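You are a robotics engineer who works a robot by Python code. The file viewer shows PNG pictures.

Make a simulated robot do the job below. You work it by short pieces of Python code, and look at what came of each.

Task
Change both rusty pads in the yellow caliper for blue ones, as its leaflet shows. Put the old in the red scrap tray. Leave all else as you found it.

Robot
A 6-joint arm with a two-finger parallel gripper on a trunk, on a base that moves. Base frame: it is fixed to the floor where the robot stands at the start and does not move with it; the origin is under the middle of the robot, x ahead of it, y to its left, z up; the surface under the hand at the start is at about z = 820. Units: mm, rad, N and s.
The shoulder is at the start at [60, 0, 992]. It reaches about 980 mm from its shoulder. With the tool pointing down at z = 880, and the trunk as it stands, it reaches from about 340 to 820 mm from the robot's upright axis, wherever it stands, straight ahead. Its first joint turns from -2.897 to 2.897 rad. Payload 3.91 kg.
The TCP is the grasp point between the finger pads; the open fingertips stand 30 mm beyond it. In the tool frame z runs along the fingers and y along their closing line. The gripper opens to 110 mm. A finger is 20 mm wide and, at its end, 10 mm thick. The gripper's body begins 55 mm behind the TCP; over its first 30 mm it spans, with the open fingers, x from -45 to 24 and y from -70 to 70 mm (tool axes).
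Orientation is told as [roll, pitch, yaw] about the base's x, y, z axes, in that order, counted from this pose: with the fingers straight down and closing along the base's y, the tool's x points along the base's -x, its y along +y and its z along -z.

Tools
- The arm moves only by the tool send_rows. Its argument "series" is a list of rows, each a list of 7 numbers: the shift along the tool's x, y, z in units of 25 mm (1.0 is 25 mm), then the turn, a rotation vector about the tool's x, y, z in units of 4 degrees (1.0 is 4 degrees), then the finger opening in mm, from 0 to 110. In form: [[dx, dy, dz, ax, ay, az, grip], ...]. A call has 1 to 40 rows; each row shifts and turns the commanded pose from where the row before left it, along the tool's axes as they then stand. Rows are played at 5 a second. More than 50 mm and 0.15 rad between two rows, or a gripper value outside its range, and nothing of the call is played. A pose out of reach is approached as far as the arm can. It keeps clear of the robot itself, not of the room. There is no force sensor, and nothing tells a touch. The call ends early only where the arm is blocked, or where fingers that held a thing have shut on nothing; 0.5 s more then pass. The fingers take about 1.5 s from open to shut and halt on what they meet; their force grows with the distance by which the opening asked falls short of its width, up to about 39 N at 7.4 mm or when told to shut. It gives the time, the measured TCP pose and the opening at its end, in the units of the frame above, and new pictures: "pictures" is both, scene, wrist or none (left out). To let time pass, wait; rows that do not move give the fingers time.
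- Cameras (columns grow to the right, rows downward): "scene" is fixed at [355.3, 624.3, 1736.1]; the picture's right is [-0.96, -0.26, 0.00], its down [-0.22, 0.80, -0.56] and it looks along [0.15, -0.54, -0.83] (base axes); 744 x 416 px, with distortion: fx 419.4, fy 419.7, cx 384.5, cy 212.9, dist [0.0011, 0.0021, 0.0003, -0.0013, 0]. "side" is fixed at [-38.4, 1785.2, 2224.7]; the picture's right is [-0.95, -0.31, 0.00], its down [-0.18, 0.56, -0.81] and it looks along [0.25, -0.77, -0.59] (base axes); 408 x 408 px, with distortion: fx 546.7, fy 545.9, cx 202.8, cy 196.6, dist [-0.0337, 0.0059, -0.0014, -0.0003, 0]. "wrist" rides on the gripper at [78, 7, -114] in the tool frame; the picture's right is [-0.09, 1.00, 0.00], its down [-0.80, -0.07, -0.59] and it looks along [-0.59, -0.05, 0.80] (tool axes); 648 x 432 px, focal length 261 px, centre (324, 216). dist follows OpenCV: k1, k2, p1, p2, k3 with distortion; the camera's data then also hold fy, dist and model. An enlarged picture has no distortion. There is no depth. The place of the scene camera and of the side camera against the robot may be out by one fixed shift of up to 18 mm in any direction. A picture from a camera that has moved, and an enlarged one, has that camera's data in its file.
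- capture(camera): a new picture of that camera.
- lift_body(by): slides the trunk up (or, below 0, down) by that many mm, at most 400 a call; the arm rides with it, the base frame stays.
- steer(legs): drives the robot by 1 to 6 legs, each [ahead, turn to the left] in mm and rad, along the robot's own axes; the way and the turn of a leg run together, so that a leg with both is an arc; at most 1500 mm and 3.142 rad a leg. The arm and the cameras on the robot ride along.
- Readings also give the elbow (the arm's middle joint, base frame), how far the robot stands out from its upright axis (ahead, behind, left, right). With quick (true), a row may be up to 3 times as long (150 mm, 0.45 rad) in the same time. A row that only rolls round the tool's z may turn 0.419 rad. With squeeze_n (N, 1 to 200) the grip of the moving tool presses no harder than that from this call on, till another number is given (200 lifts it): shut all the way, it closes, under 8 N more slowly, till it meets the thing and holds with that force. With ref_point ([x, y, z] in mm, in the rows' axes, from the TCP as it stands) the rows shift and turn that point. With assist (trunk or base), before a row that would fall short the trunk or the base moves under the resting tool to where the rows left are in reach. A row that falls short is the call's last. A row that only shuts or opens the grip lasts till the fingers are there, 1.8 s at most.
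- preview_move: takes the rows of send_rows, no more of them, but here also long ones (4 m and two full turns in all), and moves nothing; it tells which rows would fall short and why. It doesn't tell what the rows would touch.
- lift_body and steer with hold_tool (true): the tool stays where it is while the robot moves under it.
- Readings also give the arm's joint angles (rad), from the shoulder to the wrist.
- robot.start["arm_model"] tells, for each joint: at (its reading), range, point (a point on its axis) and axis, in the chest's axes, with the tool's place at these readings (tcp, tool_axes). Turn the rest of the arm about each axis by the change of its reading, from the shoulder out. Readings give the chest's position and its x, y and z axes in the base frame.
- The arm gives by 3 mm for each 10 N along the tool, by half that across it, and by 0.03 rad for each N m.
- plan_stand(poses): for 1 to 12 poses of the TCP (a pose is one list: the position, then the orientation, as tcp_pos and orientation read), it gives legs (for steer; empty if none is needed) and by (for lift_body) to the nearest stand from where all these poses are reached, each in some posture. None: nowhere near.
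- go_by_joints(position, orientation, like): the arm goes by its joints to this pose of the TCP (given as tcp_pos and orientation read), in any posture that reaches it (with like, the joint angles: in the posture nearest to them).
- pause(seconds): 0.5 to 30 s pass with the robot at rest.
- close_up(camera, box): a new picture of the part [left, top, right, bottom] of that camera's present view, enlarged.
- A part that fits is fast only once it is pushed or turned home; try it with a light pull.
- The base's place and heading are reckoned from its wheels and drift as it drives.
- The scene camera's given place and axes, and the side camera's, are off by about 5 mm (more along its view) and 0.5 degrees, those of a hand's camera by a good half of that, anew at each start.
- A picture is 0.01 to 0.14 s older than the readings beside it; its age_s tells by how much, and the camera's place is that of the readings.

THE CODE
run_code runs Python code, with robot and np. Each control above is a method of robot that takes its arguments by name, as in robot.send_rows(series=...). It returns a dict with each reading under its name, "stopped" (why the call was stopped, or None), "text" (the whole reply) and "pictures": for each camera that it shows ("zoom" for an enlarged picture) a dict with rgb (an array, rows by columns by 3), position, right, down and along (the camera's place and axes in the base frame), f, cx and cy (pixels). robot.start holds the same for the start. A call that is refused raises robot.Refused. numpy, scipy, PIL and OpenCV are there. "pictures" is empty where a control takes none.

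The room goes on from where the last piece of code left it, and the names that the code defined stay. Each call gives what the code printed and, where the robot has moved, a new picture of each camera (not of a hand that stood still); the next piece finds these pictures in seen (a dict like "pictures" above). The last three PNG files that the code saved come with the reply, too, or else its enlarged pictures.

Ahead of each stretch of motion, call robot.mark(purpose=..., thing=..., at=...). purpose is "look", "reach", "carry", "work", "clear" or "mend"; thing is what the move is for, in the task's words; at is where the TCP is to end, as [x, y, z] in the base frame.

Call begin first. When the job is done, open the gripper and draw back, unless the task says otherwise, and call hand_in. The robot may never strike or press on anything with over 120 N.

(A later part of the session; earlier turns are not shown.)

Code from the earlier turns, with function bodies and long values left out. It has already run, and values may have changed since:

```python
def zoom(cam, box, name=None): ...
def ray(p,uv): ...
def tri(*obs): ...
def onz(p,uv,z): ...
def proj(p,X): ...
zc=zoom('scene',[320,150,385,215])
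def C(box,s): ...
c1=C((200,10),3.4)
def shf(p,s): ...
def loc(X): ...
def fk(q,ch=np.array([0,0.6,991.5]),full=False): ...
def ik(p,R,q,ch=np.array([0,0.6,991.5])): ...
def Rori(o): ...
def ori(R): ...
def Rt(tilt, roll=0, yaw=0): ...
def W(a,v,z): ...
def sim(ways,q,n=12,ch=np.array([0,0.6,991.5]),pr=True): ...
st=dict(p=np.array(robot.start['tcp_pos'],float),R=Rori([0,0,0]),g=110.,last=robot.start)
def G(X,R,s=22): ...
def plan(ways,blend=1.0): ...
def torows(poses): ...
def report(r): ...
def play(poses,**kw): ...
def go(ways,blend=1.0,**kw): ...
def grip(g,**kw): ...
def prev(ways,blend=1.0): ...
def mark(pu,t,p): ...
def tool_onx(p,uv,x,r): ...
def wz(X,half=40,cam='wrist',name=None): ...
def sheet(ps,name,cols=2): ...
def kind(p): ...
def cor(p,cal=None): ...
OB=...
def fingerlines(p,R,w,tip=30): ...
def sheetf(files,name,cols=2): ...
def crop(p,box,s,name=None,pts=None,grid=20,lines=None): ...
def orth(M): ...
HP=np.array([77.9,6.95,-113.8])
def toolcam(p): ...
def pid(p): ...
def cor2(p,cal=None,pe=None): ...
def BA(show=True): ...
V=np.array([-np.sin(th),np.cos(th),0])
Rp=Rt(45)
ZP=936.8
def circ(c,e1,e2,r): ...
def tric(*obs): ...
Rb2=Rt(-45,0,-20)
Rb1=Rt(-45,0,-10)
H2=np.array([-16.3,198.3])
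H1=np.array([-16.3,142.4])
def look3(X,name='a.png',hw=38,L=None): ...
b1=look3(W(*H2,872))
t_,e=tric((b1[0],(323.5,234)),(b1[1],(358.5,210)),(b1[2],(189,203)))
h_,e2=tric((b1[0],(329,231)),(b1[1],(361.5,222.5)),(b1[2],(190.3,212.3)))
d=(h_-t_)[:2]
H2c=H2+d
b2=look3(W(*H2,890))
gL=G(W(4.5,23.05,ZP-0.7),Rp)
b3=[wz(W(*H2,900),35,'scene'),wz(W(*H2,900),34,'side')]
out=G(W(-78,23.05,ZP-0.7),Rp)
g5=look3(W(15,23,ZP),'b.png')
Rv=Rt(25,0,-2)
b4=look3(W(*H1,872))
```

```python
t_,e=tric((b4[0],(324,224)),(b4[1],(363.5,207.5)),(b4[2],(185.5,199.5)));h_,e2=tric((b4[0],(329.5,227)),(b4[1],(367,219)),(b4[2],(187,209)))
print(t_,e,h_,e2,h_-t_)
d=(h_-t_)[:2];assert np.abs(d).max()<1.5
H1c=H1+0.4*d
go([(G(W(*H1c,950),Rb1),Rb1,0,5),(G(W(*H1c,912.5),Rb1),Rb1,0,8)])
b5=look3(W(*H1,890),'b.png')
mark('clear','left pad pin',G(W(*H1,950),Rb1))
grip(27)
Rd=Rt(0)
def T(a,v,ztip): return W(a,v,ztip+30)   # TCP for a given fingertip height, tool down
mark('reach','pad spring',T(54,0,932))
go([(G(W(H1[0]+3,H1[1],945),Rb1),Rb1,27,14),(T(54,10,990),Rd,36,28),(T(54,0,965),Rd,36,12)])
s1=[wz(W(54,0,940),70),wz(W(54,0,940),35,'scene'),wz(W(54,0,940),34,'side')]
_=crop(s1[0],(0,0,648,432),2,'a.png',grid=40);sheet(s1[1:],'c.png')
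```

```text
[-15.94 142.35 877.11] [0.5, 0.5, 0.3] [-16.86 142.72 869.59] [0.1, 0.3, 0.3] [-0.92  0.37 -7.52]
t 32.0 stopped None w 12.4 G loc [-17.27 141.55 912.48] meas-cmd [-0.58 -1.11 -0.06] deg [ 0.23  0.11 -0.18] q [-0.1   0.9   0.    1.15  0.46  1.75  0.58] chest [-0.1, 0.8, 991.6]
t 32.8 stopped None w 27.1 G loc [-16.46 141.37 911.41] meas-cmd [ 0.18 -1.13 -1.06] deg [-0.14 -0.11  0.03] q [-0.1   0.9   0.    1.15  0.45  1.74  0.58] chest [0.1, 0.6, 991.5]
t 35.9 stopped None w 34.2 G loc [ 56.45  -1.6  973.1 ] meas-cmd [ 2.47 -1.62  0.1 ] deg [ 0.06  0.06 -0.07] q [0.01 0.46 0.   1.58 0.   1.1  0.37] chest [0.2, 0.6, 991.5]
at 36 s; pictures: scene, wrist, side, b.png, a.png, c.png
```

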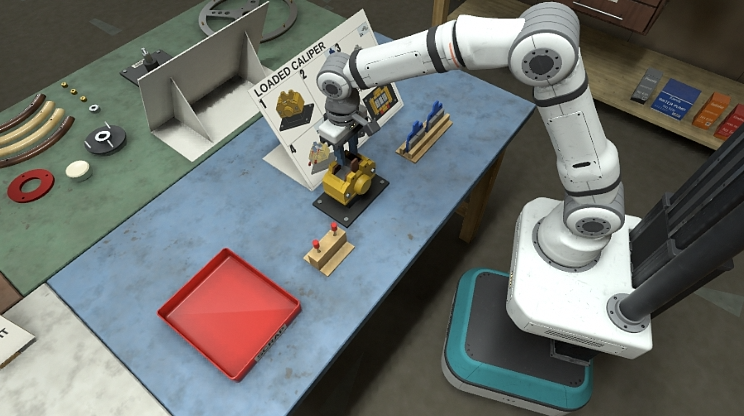

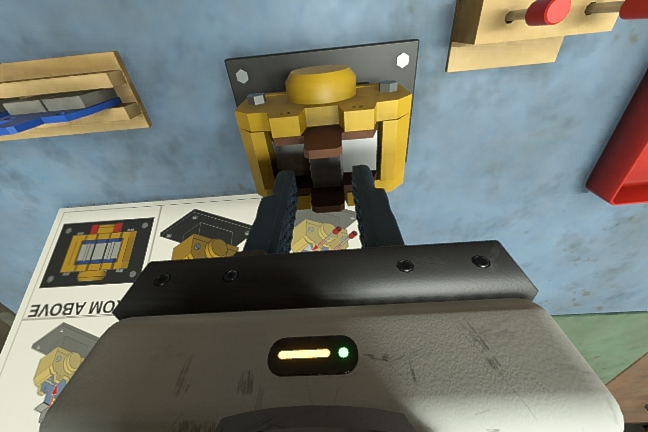

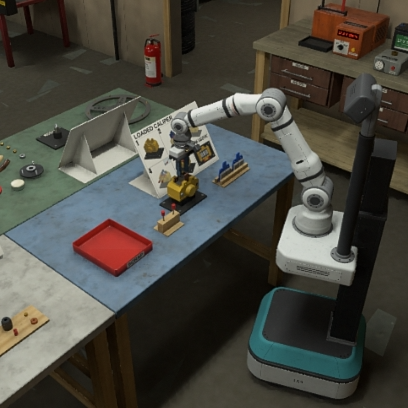

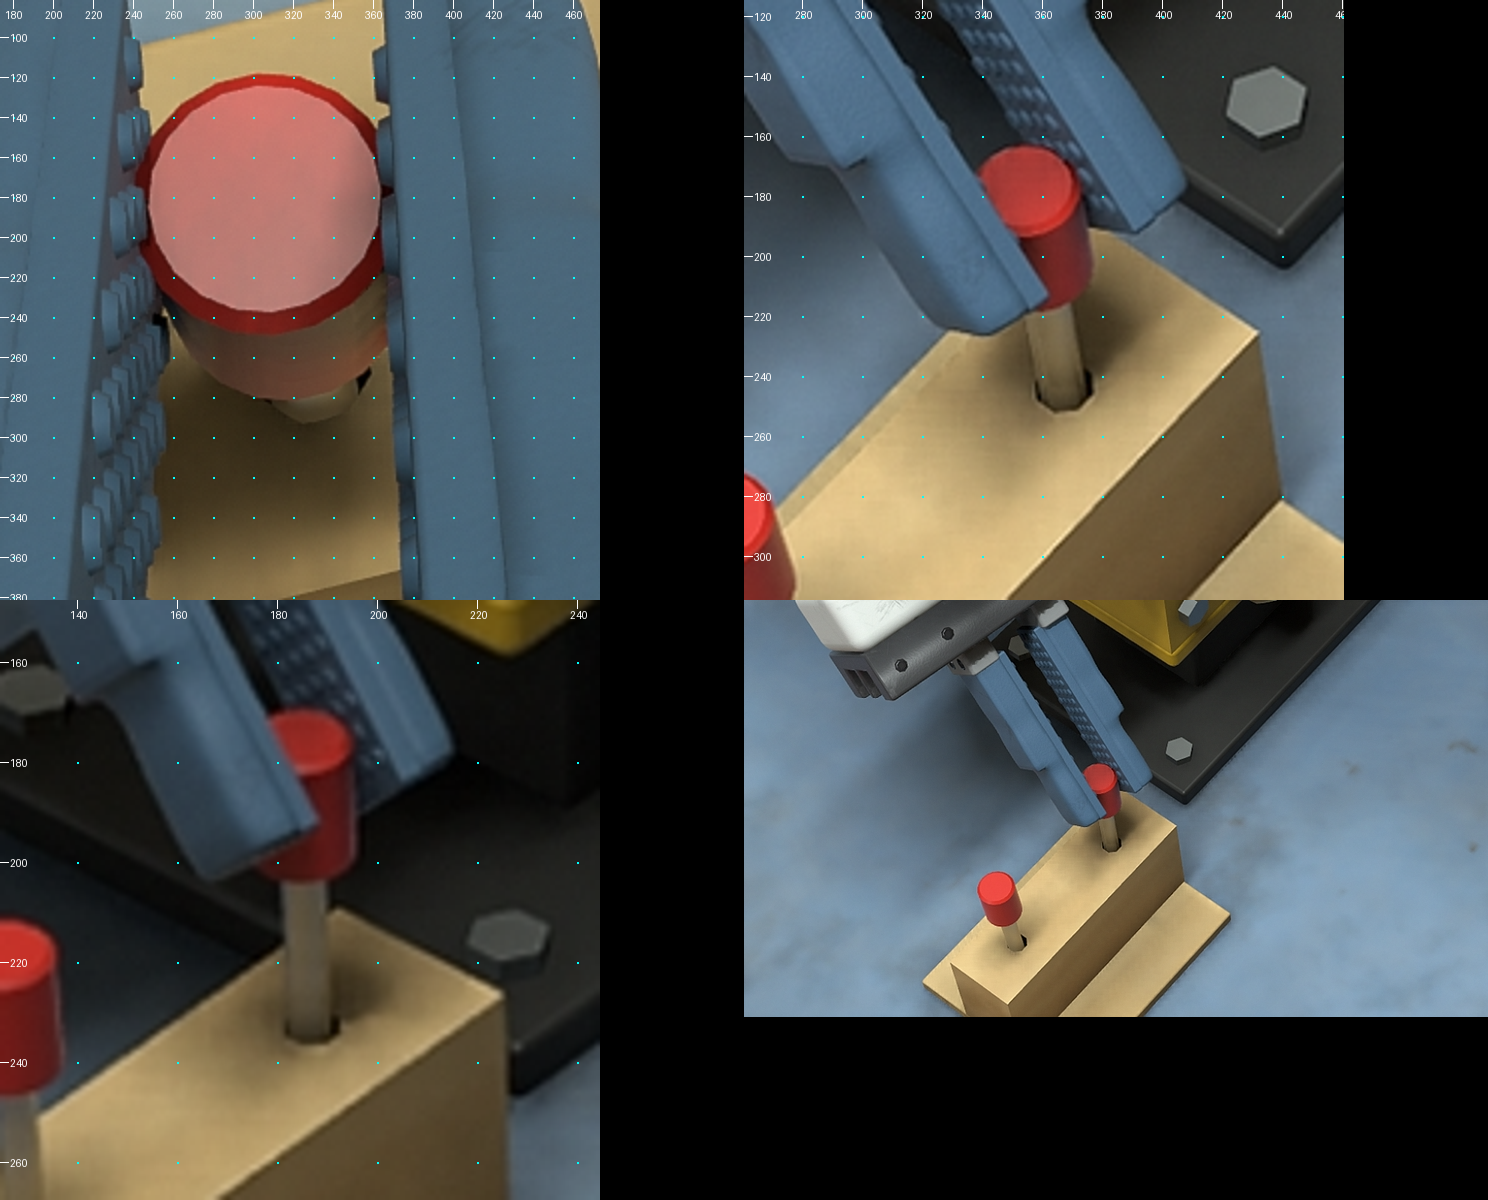

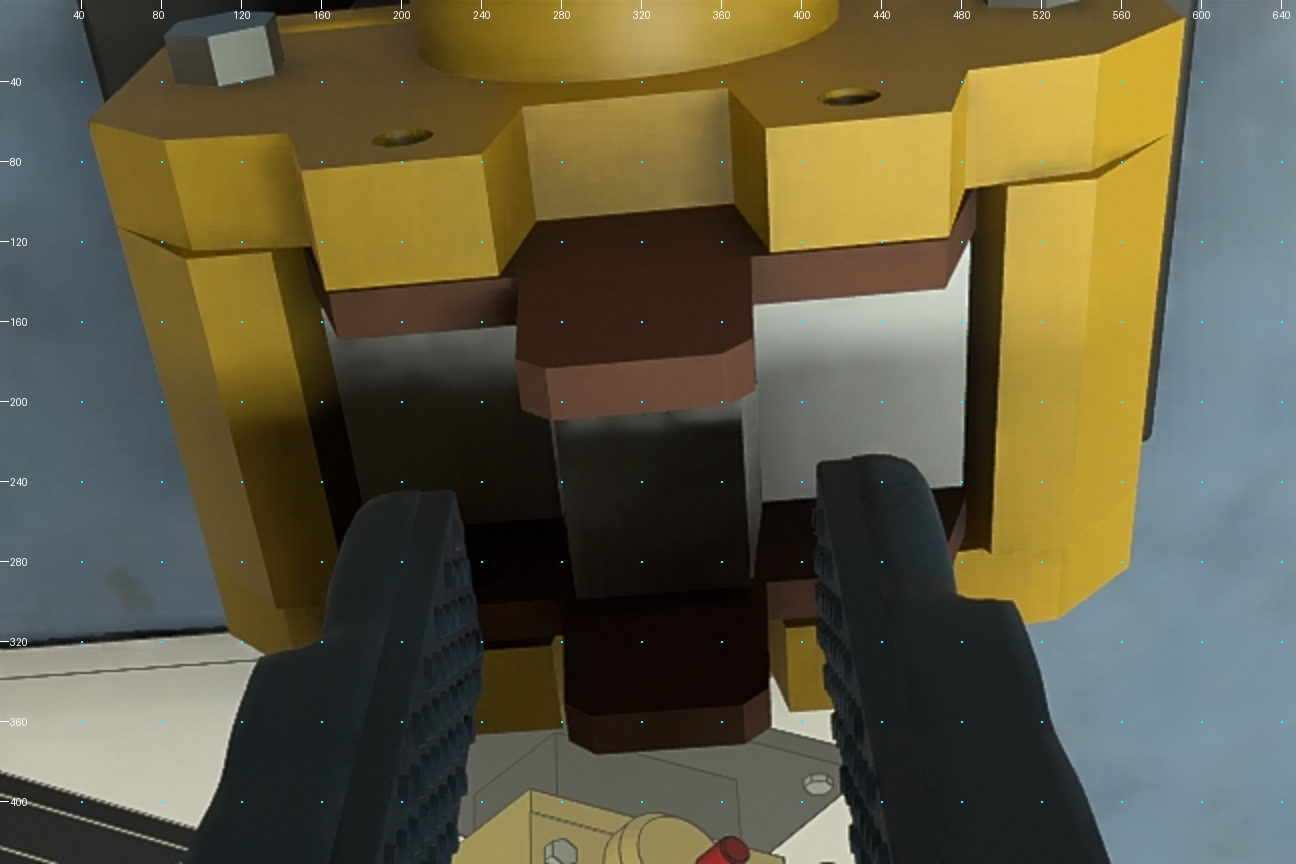

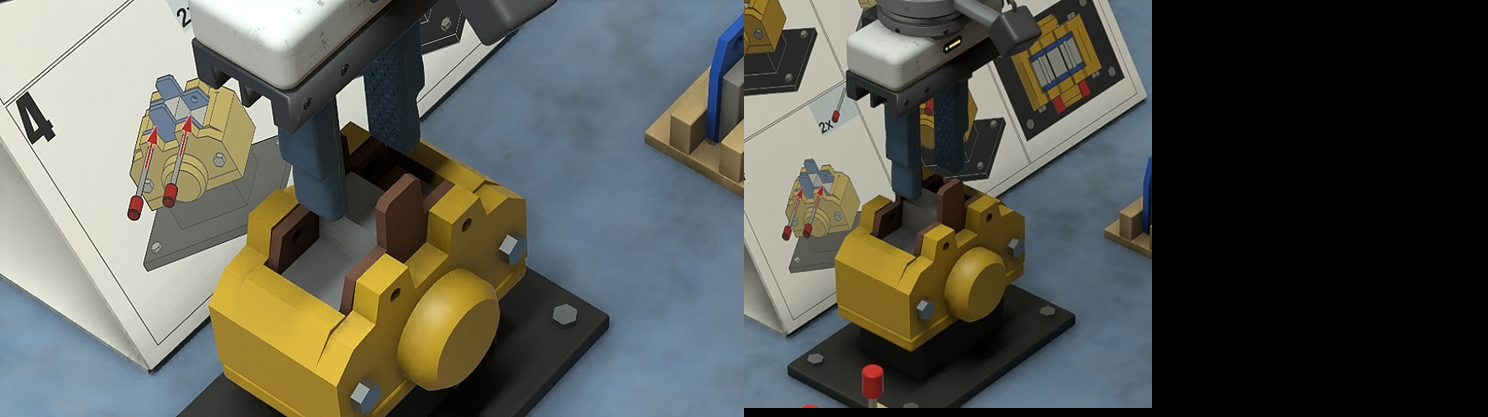

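```python
h=lambda x,y:(x/2-.5,y/2-.5);s=s1[0]
OB['NRnr']=OB['NRnr'][:2]+[(s,h(302,171))];OB['NRnl']+=[(s,h(482,154))];OB['NLnl']+=[(s,h(951,111))]
for n,pw,ps in [('NLnr',(765,127),(653,485)),('NRfr',(326,291),(830,181)),('NRfl',(498,276),(728,278)),('NLfr',(770,252),(569,435)),('NLfl',(948,237),(463,537)),
 ('FLfr',(790,711),(176,196)),('FLnr',(785,626),(259,245)),('sprfl',(749,589),(327,243)),('sprfr',(577,600),(443,133)),
 ('tNnl',(724,353),(582,252)),('tNnr',(547,368),(682,158)),('tNfl',(727,404),(547,231)),('tNfr',(553,419),(647,141)),('pNshl',(945,288),(424,516)),
 ('tFnl',(743,703),(310,89)),('tFfl',(744,743),(277,69)),('slotnl',(1008,186),(423,664)),('slotfl',(991,553),(122,474))]:
    OB[n]=[(s,h(*pw)),(zc,c1(*ps))]
OB['holeL']=[(s,h(849,96)),(g5[1],(359,205)),(g5[2],(183.5,203.5)),(g5[0],(324,230))]
OB['holeR']=[(s,h(402,137)),(g5[1],(430.5,135)),(g5[2],(226.3,174.7))]
OB['junc']=[(s,h(762,502)),(g5[1],(283,148)),(g5[2],(139,184))]
OB['h1']+=[(b4[0],(329.5,227))];OB['h2']+=[(b1[0],(329,231))]
PT=BA()
print();pm,Rm=s['meas'];print('hand from camera',loc(cor2(s,{'wrist':np.zeros(6)})['position']-Rm@HP),loc(pm))
```

```text
{'scene': array([ 4.67, -3.2 , 12.84, -1.71, -1.71, -2.82]), 'side': array([-0.83,  2.39,  4.68,  1.23,  6.25, -2.  ]), 'wrist': array([ 0.36, -0.41, -2.33,  3.89, -1.64, -3.31])} sd [0.46 0.56 0.55 3.11 1.75 1.94] rms 0.47667673669042276
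[[ 0.05 -0.15 -0.24  0.13  0.24 -1.97]
 [-0.36 -0.43  0.2  -2.04  0.03 -0.39]
 [ 0.15  0.36  0.04  0.08 -0.14  0.85]
 [-0.14  0.23  0.23 -0.5   0.7   0.88]
 [ 0.09 -0.19  0.52 -0.31 -0.3  -0.22]
 [ 0.07 -0.24 -0.03 -0.53 -0.17  0.07]
 [-0.17 -0.06  0.02 -0.13  0.38  0.05]]
pinR [ -0.37 -22.92 936.68] [0.46 0.43 0.52] [0.1, 0.2, 0.3, 0.4]
pinL [ -0.39  23.16 936.75] [0.47 0.43 0.55] [0.7, 0.1, 1.2, 2.4, 0.5]
boltNL [  7.93  74.99 832.34] [0.63 0.54 0.72] [0.5, 0.4, 0.4, 0.5, 0.7]
boltNR [  8.16 -75.24 832.31] [0.65 0.56 0.73] [0.5, 0.6, 0.6, 0.1]
hexR [ 13.55 -48.65 898.3 ] [0.67 0.48 0.64] [0.0, 0.1]
hexL [ 13.23  49.18 898.57] [0.97 0.45 0.7 ] [0.5, 1.6]
h1 [-16.84 142.5  868.34] [0.52 0.54 0.68] [0.1, 0.3, 0.2, 0.4, 0.4, 0.1]
h2 [-16.85 198.33 868.32] [0.56 0.58 0.79] [0.3, 0.1, 0.3, 0.1]
bNR [-31.91 120.31 868.3 ] [0.55 0.53 0.67] [0.2, 0.2, 0.6, 0.9]
bFR [ -2.03 120.2  868.34] [0.57 0.52 0.68] [0.2, 0.2, 0.4, 1.8]
bNL [-31.89 220.06 868.52] [0.63 0.66 0.85] [0.3, 0.4]
bFL [ -2.46 220.75 868.3 ] [0.64 0.66 0.85] [0.2, 0.3]
p1R [  15.43 -262.68  885.42] [0.59 0.57 0.66] [0.2, 0.9, 0.3, 0.6]
p1L [  15.46 -216.68  885.21] [0.55 0.55 0.61] [0.4, 0.6, 0.0, 0.8, 0.9]
p2R [  15.09 -362.77  885.7 ] [0.68 0.67 0.83] [0.3, 0.1, 0.3, 0.5]
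p2L [  15.38 -316.99  885.91] [0.66 0.62 0.81] [0.9, 0.2, 1.5, 0.4]
NRnr [ 18.73 -31.78 945.67] [0.43 0.43 0.55] [0.2, 0.4, 0.1]
NRnl [ 18.68 -13.73 945.71] [0.42 0.42 0.54] [0.3, 0.3, 0.5, 0.6, 0.0]
NLnl [ 18.68  32.23 945.52] [0.43 0.42 0.56] [0.3, 0.3, 0.2, 0.3, 0.2]
NLnr [ 18.55  14.15 945.8 ] [0.46 0.46 0.86] [0.2, 0.3]
NRfr [ 31.05 -31.99 945.13] [0.5  0.67 1.2 ] [0.1, 0.2]
NRfl [ 30.94 -13.9  945.46] [0.49 0.55 1.04] [0.0, 0.0]
NLfr [ 30.86  14.12 945.43] [0.49 0.48 0.89] [0.2, 0.4]
NLfl [ 30.87  32.18 945.52] [0.49 0.47 0.82] [0.2, 0.4]
FLfr [ 87.62  14.25 945.59] [0.64 0.56 0.96] [0.1, 0.1]
FLnr [ 75.46  14.07 945.56] [0.61 0.54 0.95] [0.2, 0.3]
sprfl [ 69.13  10.03 946.97] [0.63 0.55 1.02] [0.4, 0.6]
sprfr [ 68.79  -9.9  947.28] [0.62 0.62 1.08] [0.0, 0.0]
tNnl [ 31.25   8.49 970.47] [0.49 0.48 0.91] [0.2, 0.4]
tNnr [ 30.64  -7.43 971.86] [0.5  0.54 1.03] [0.2, 0.5]
tNfl [ 36.15   8.48 970.44] [0.51 0.49 0.92] [0.2, 0.4]
tNfr [ 35.91  -7.58 970.95] [0.55 0.56 1.11] [0.4, 0.9]
pNshl [ 36.41  32.11 944.86] [0.5  0.47 0.82] [0.0, 0.1]
tFnl [ 69.89   8.25 969.65] [0.78 0.58 1.23] [0.6, 1.4]
tFfl [ 74.97   8.1  969.62] [0.66 0.56 1.  ] [0.4, 0.7]
slotnl [ 30.59  40.66 931.83] [0.5  0.47 0.81] [0.1, 0.1]
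slotfl [ 75.05  40.52 932.09] [0.75 0.52 1.1 ] [0.8, 1.3]
holeL [ 18.59  23.17 936.96] [0.45 0.45 0.62] [0.2, 0.5, 0.1, 0.1]
holeR [ 18.57 -22.75 937.04] [0.46 0.53 0.9 ] [0.2, 0.3, 0.2]
junc [ 69.02  12.75 925.89] [0.57 0.53 0.88] [0.2, 0.3, 0.0]
[ 0.36 -0.15] [-0.47 -0.06] [-0.28 -0.02] [ 0.83 -0.35] [0.95 0.14] [-0.21 -0.1 ] [ 0.24 -1.83] [ 0.68 -0.2 ] [-0.75  1.74] [ 0.04 -0.28] [ 1.51 -1.22] 
hand from camera [ 55.04  -0.92 994.03] [ 56.47  -1.62 995.1 ]
at 36 s; pictures: none, as the robot has not moved
```

```python
SP=np.array([52.3,0.7])
go([(T(*SP,950),Rd,36,8),(T(*SP,930.5),Rd,36,7)])
grip(0,squeeze_n=22)
s2=wz(W(54,0,935),50)
mark('carry','pad spring',T(-68,0,827))
go([(T(*SP,950),Rd,0,6),(T(*SP,992),Rd,0,10)])
s3=look3(W(53,0,992),hw=70);sheet([s2,s3[0],s3[1],s3[2]],'b.png')
```

```text
t 37.6 stopped None w 34.2 G loc [ 51.38  -0.04 937.4 ] meas-cmd [-0.86 -0.76 -1.1 ] deg [ 0.06  0.17 -0.07] q [0.01 0.48 0.   1.64 0.   1.02 0.37] chest [0.1, 0.6, 991.5]
t 38.9 stopped None w 23.0 G loc [ 52.23  -0.07 939.  ] meas-cmd [-0.   -0.75  0.5 ] deg [-0.06  0.17 -0.07] q [0.01 0.49 0.   1.64 0.   1.02 0.37] chest [0.1, 0.6, 991.5]
t 41.2 stopped None w 23.0 G loc [  53.01   -0.41 1001.3 ] meas-cmd [ 0.78 -1.08  1.3 ] deg [-0.06  0.17 -0.07] q [0.01 0.43 0.   1.54 0.   1.17 0.37] chest [0.1, 0.6, 991.5]
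at 41 s; pictures: scene, wrist, side, a.png, b.png
```

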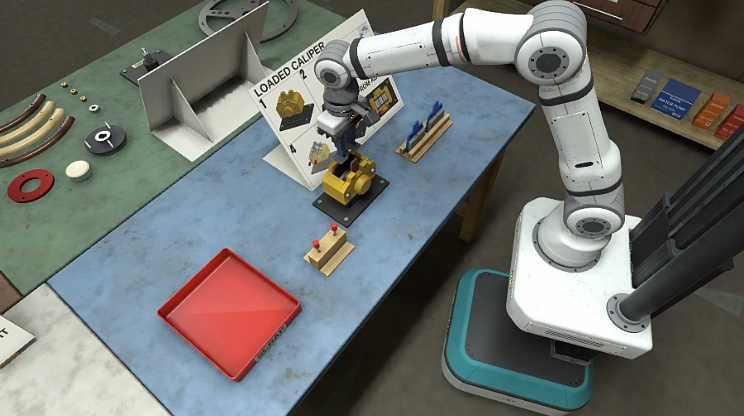

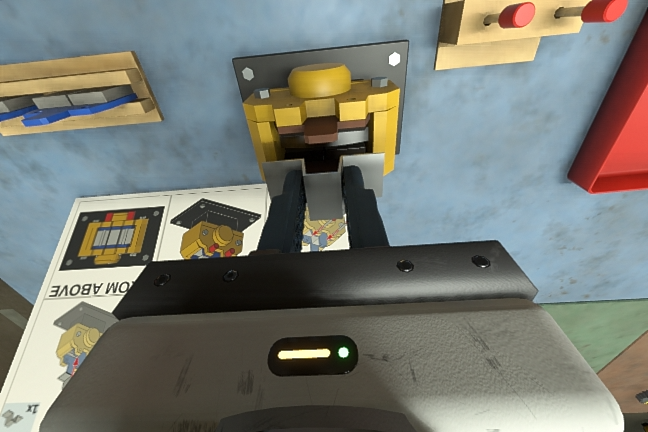

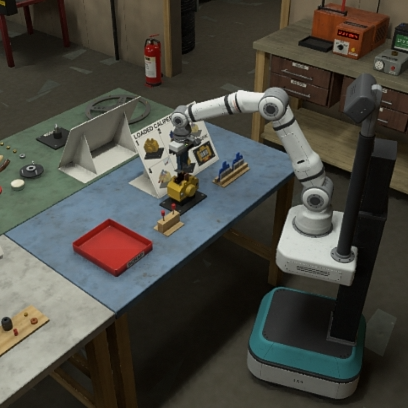

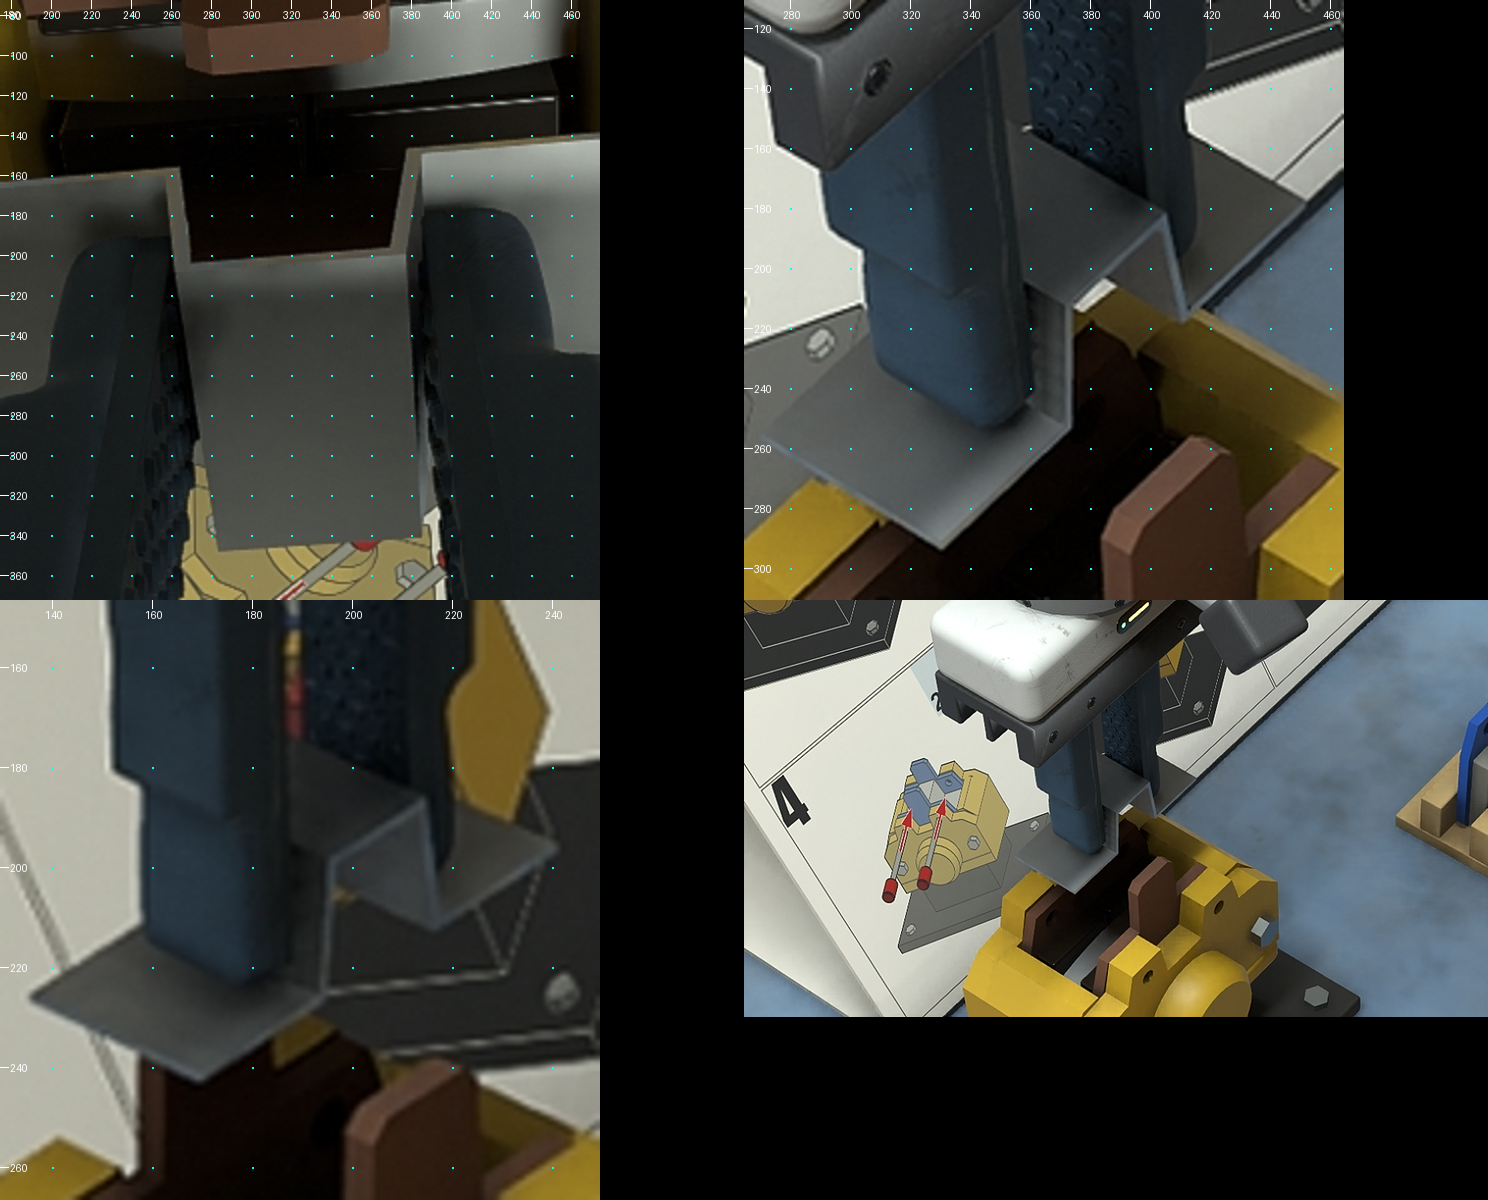

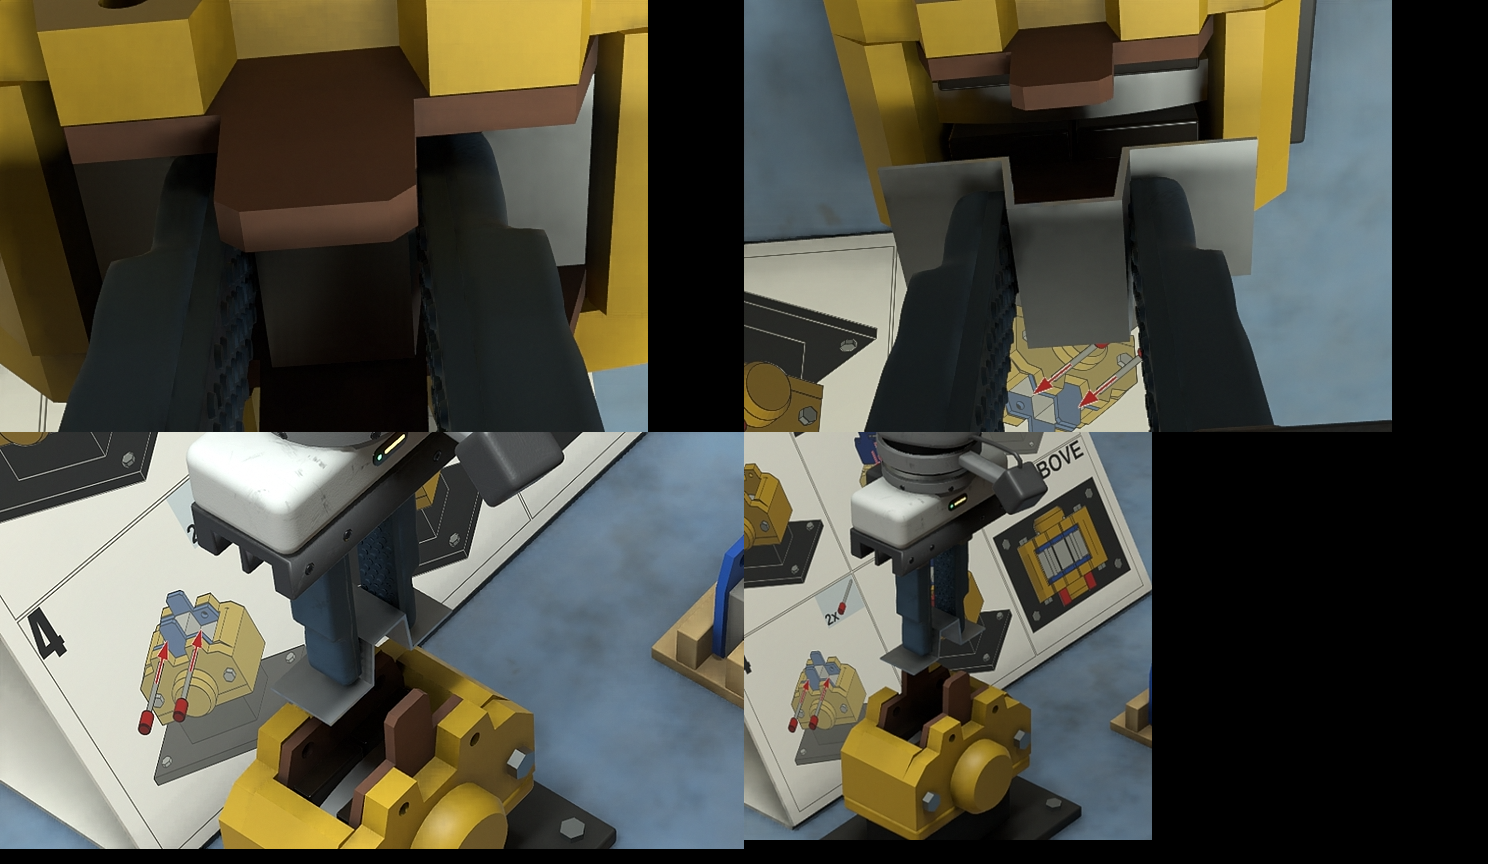

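```python
sl=wz(W(53,0,915),45); tz=zoom('side',[65,200,160,290]); ts=zoom('scene',[145,235,315,390])
SQ=np.array([-68.,0])
go([(T(-50,0,988),Rd,0,25),(T(*SQ,950),Rd,0,25),(T(*SQ,845),Rd,0,25),(T(*SQ,826.6),Rd,0,6)])
s4=look3(W(*SQ,825),'b.png',hw=70)
mark('clear','pad spring',T(*SQ,870))
grip(36)
Rq=Rt(0,90)
mark('reach','near rusty pad',T(33.7,0.2,948))
go([(T(*SQ,865),Rd,36,16),(T(-45,0,975),Rt(0,55),22,28),(T(33.3,0.4,995),Rq,20,25),(T(33.3,0.4,978),Rq,20,10)])
o1=[wz(W(50,0,940),60),wz(W(50,0,940),35,'scene'),wz(W(50,0,940),34,'side')]
def br(p,g=.6): q=dict(p);q['rgb']=(255*(p['rgb']/255.)**g).astype(np.uint8);return q
sheet([br(o1[0]),o1[1],br(sl),o1[2]],'a.png');sheet([crop(tz,(0,0,408,408),2,grid=40),ts],'c.png')
```

```text
t 44.6 stopped None w 23.0 G loc [-67.19  -1.43 834.3 ] meas-cmd [ 0.87 -1.4  -0.3 ] deg [-0.06  0.17 -0.07] q [-0.09  0.42  0.    2.09  0.    0.62  0.46] chest [0.1, 0.7, 991.5]
t 45.4 stopped None w 35.9 G loc [-67.19  -1.43 834.1 ] meas-cmd [ 0.87 -1.4  -0.5 ] deg [-0.06  0.17 -0.07] q [-0.09  0.42  0.    2.09  0.    0.62  0.46] chest [-0.0, 0.6, 991.5]
t 49.6 stopped None w 19.9 G loc [ 33.72  -0.28 986.6 ] meas-cmd [ 0.57 -0.66  0.6 ] deg [-0.06  0.4   0.06] q [-0.    0.4   0.    1.63  0.    1.11 -1.19] chest [0.2, 0.6, 991.5]
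at 50 s; pictures: scene, wrist, side, b.png, a.png, c.png
```

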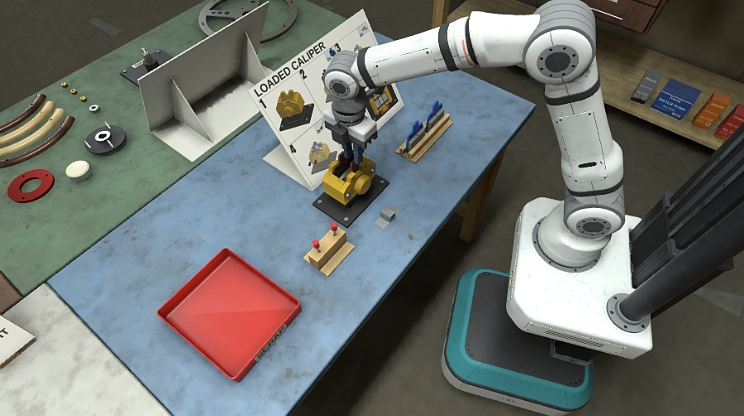

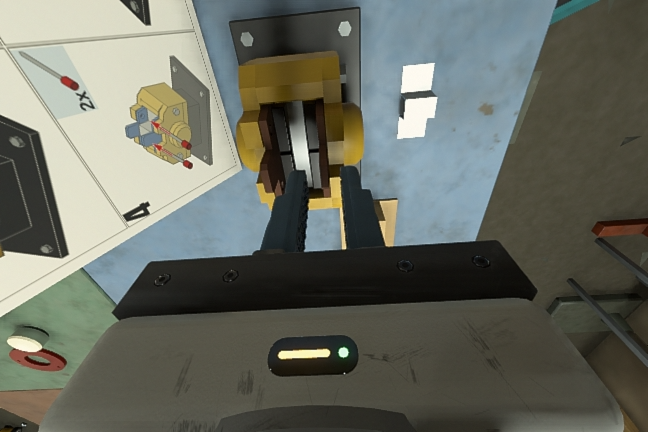

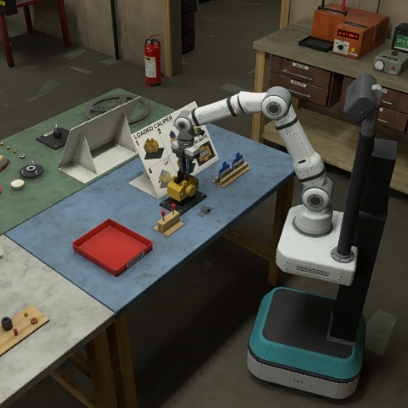

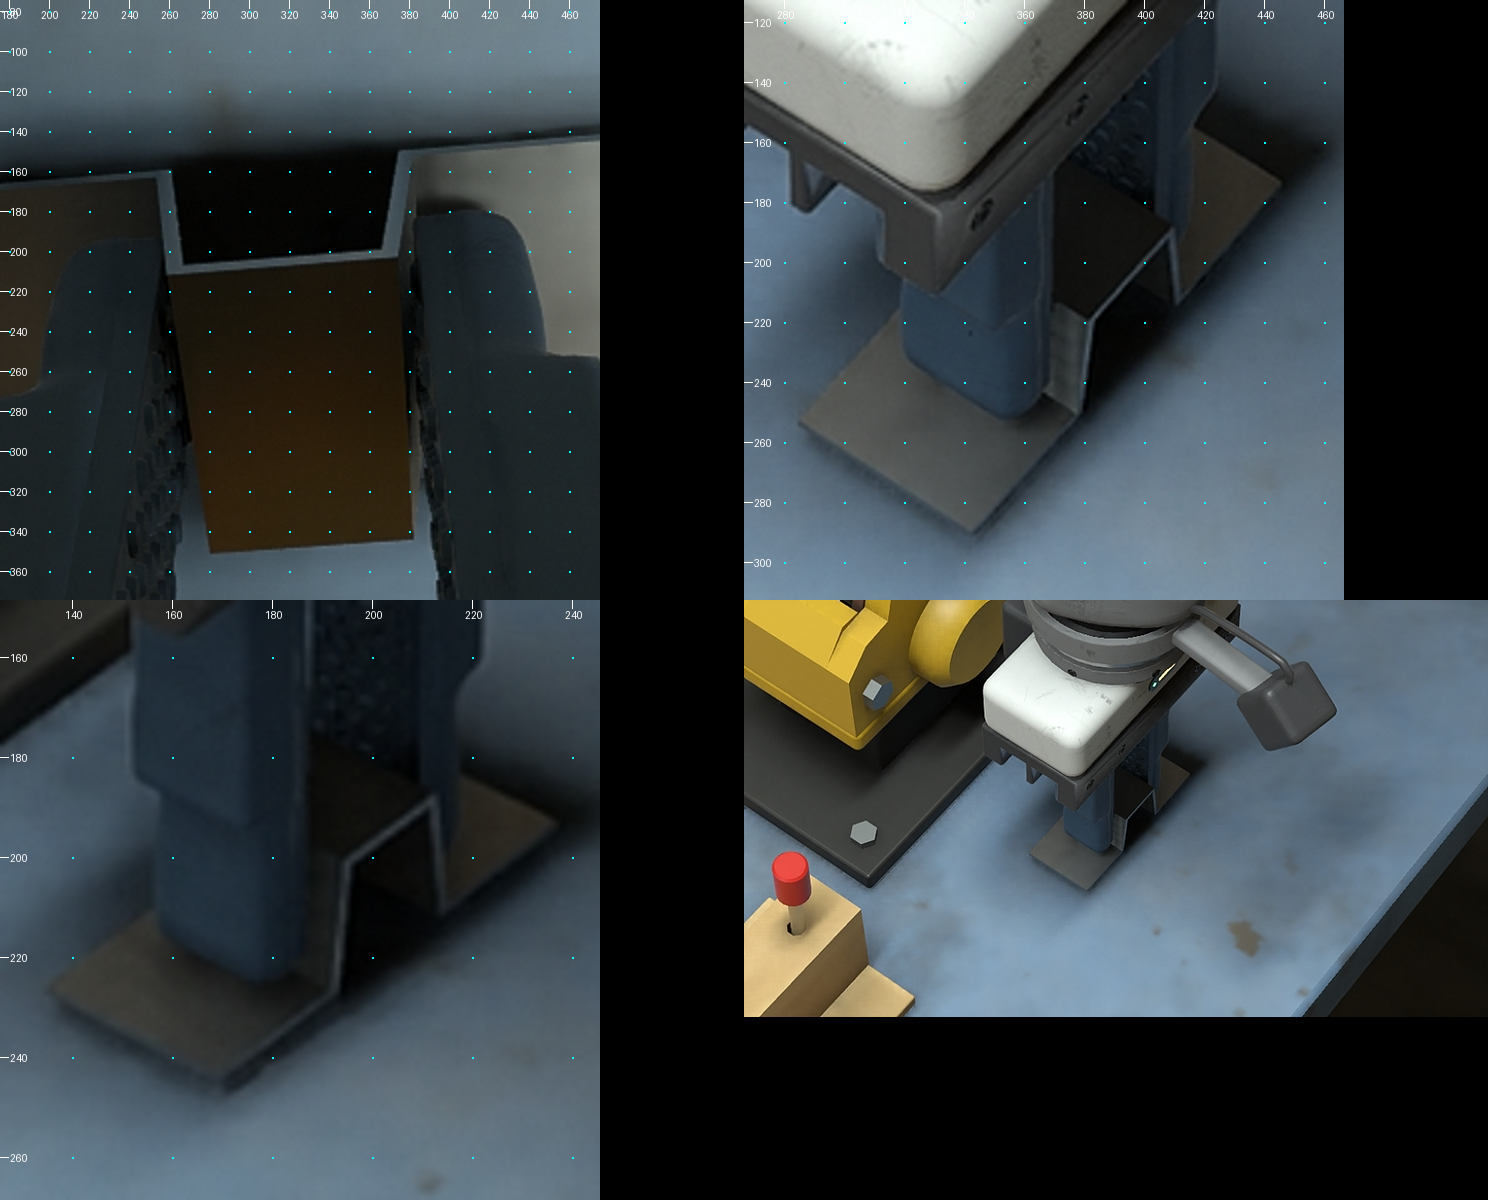

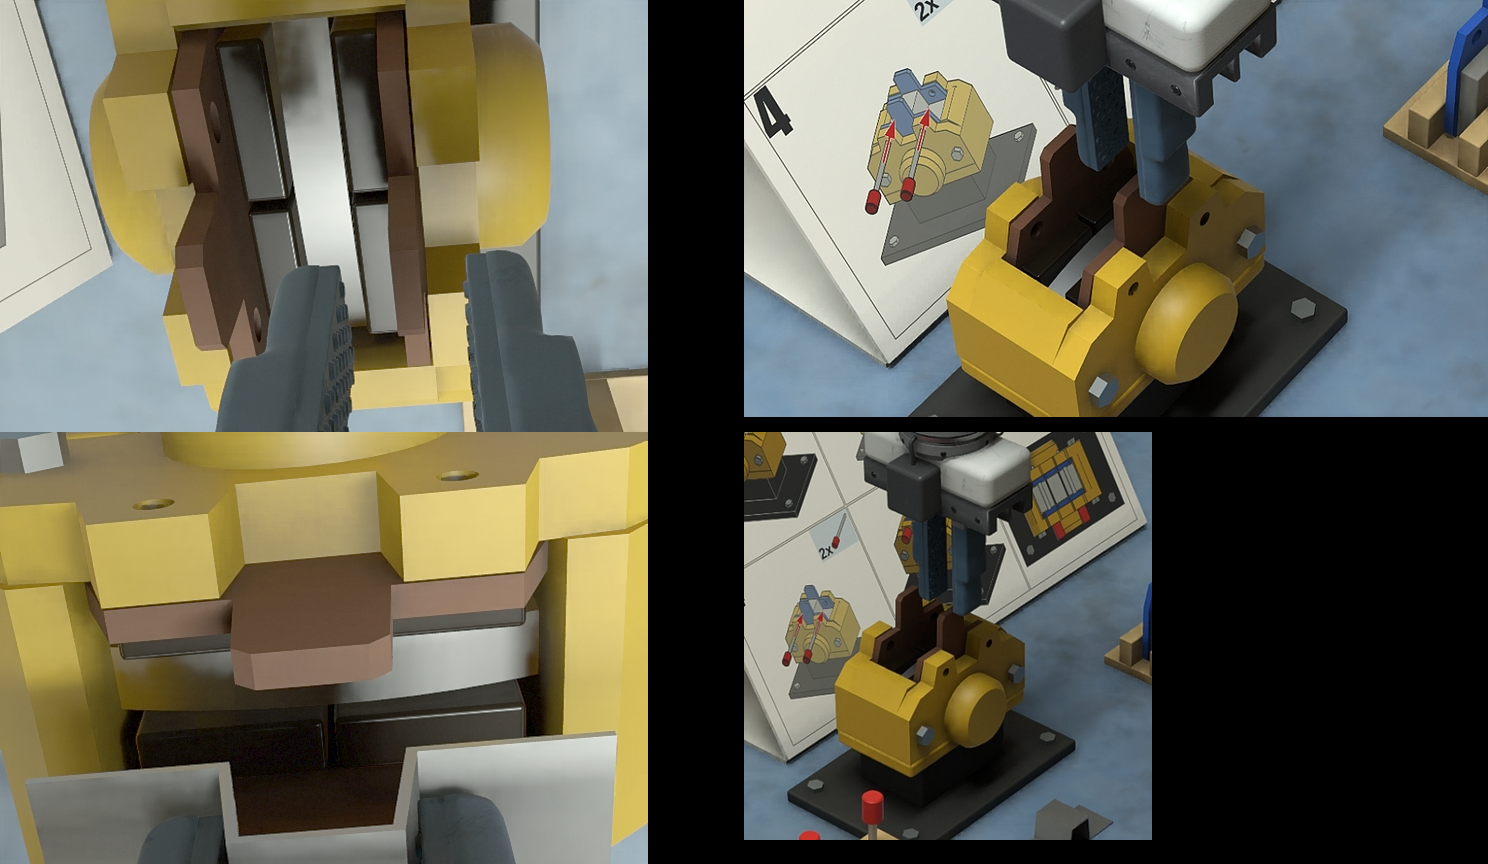

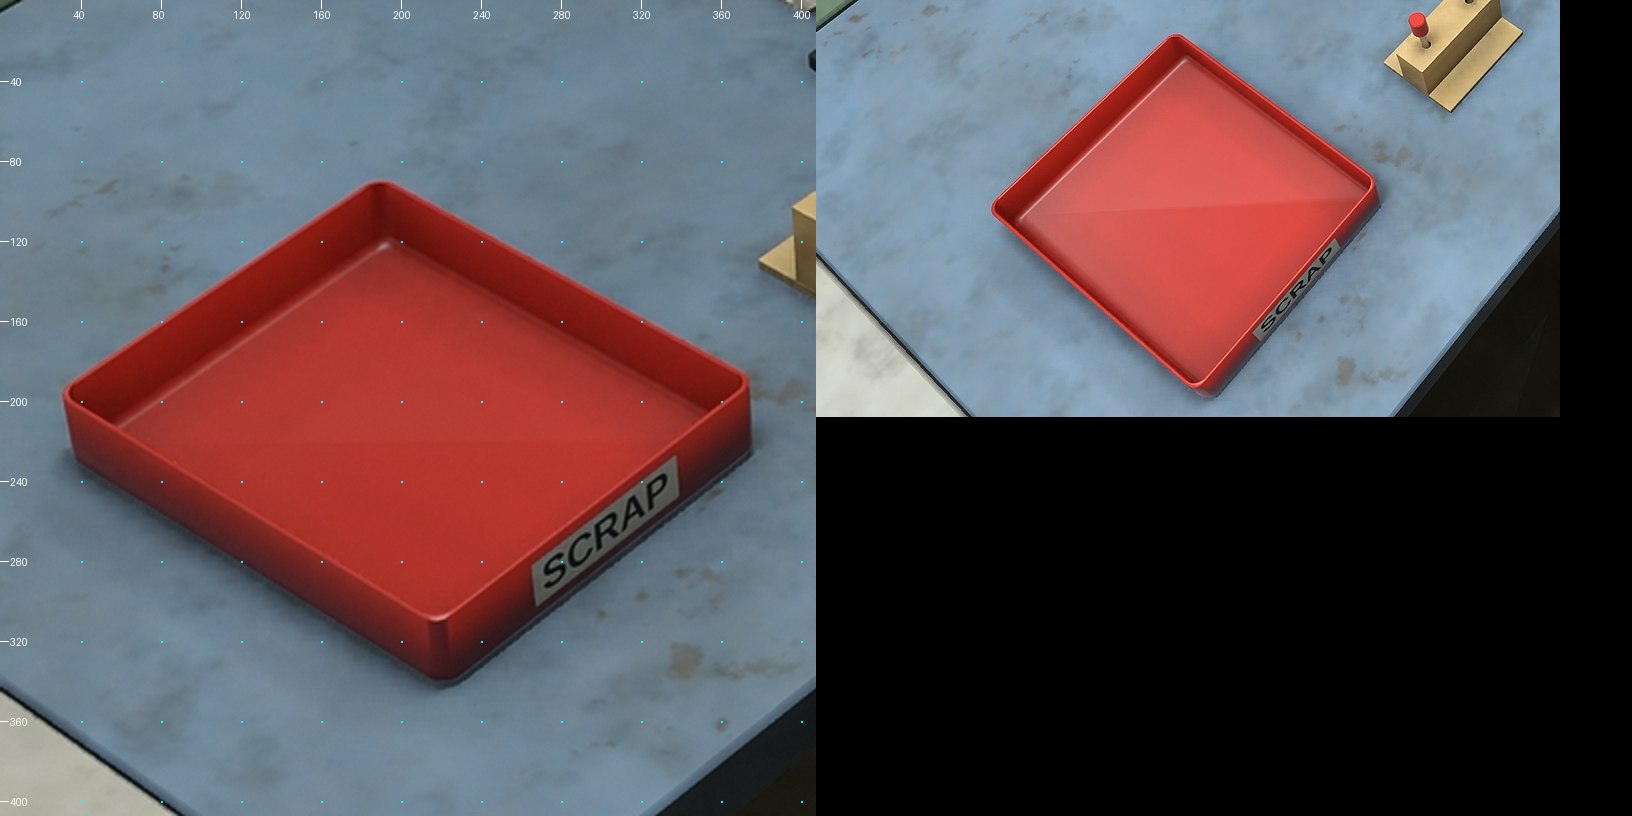

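```python
for a_,b_ in [((360,35),(190,91)),((560,181),(373,190)),((382,385),(219,308)),((176,209),(32,196)),((371,57),(193,121))]: print('tray',tric((ts,a_),(tz,b_)))
print('rim h',loc(onz(cor(tz),(220,341),820)),loc(onz(cor(tz),(219,308),856)))
for uv in [(284,120),(337,120),(300,220),(349,220),(221,60),(265,58),(335,50),(250,198),(286,198)]: print(uv,loc(onz(cor(o1[0]),uv,922)))
NP=np.array([33.5,0.6]);FP=np.array([72.2,0.6])
go([(T(*NP,949),Rq,20,8)])
grip(0,squeeze_n=200)
o2=wz(W(34,0,945),50)
mark('carry','near rusty pad',W(30,455,890))
go([(T(*NP,965),Rq,0,6),(T(*NP,1030),Rq,0,12)])
o3=[wz(W(40,0,990),70),wz(W(34,0,985),35,'scene'),wz(W(34,0,985),34,'side')]
sheet([br(o2),br(o3[0]),o3[1],o3[2]],'a.png')
```

```text
tray (array([169.93, 320.19, 856.68]), [0.2, 0.2])
tray (array([-62.42, 313.16, 856.89]), [1.0, 1.0])
tray (array([-68.59, 506.62, 858.14]), [0.3, 0.3])
tray (array([162.7 , 515.08, 859.95]), [0.2, 0.2])
tray (array([166.79, 323.42, 824.04]), [0.1, 0.1])
rim h [-66.38 508.38 820.  ] [-66.43 505.27 856.  ]
(284, 120) [ 58.15 -17.12 922.  ]
(337, 120) [ 46.87 -16.13 922.  ]
(300, 220) [ 58.22   5.69 922.  ]
(349, 220) [ 47.1    6.66 922.  ]
(221, 60) [ 69.05 -30.43 922.  ]
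(265, 58) [ 59.96 -30.03 922.  ]
(335, 50) [ 45.42 -30.34 922.  ]
(250, 198) [ 68.6  -0.5 922. ]
(286, 198) [ 60.55   0.21 922.  ]
t 51.0 stopped None w 19.9 G loc [ 34.95  -0.   956.9 ] meas-cmd [ 1.56 -0.6  -0.1 ] deg [ 0.    0.29 -0.05] q [-0.    0.43  0.    1.67  0.    1.04 -1.19] chest [-0.0, 0.6, 991.5]
t 51.8 stopped None w 4.4 G loc [ 34.59  -0.54 956.4 ] meas-cmd [ 1.25 -1.16 -0.6 ] deg [ 0.06  0.4  -0.11] q [-0.    0.43  0.    1.67  0.    1.04 -1.19] chest [0.1, 0.6, 991.5]
t 54.5 stopped None w 4.4 G loc [  34.14   -0.62 1038.3 ] meas-cmd [ 0.71 -1.16  0.3 ] deg [-0.17  0.17 -0.11] q [-0.01  0.36  0.    1.54 -0.    1.24 -1.19] chest [0.3, 0.6, 991.5]
at 54 s; pictures: scene, wrist, side, a.png
```

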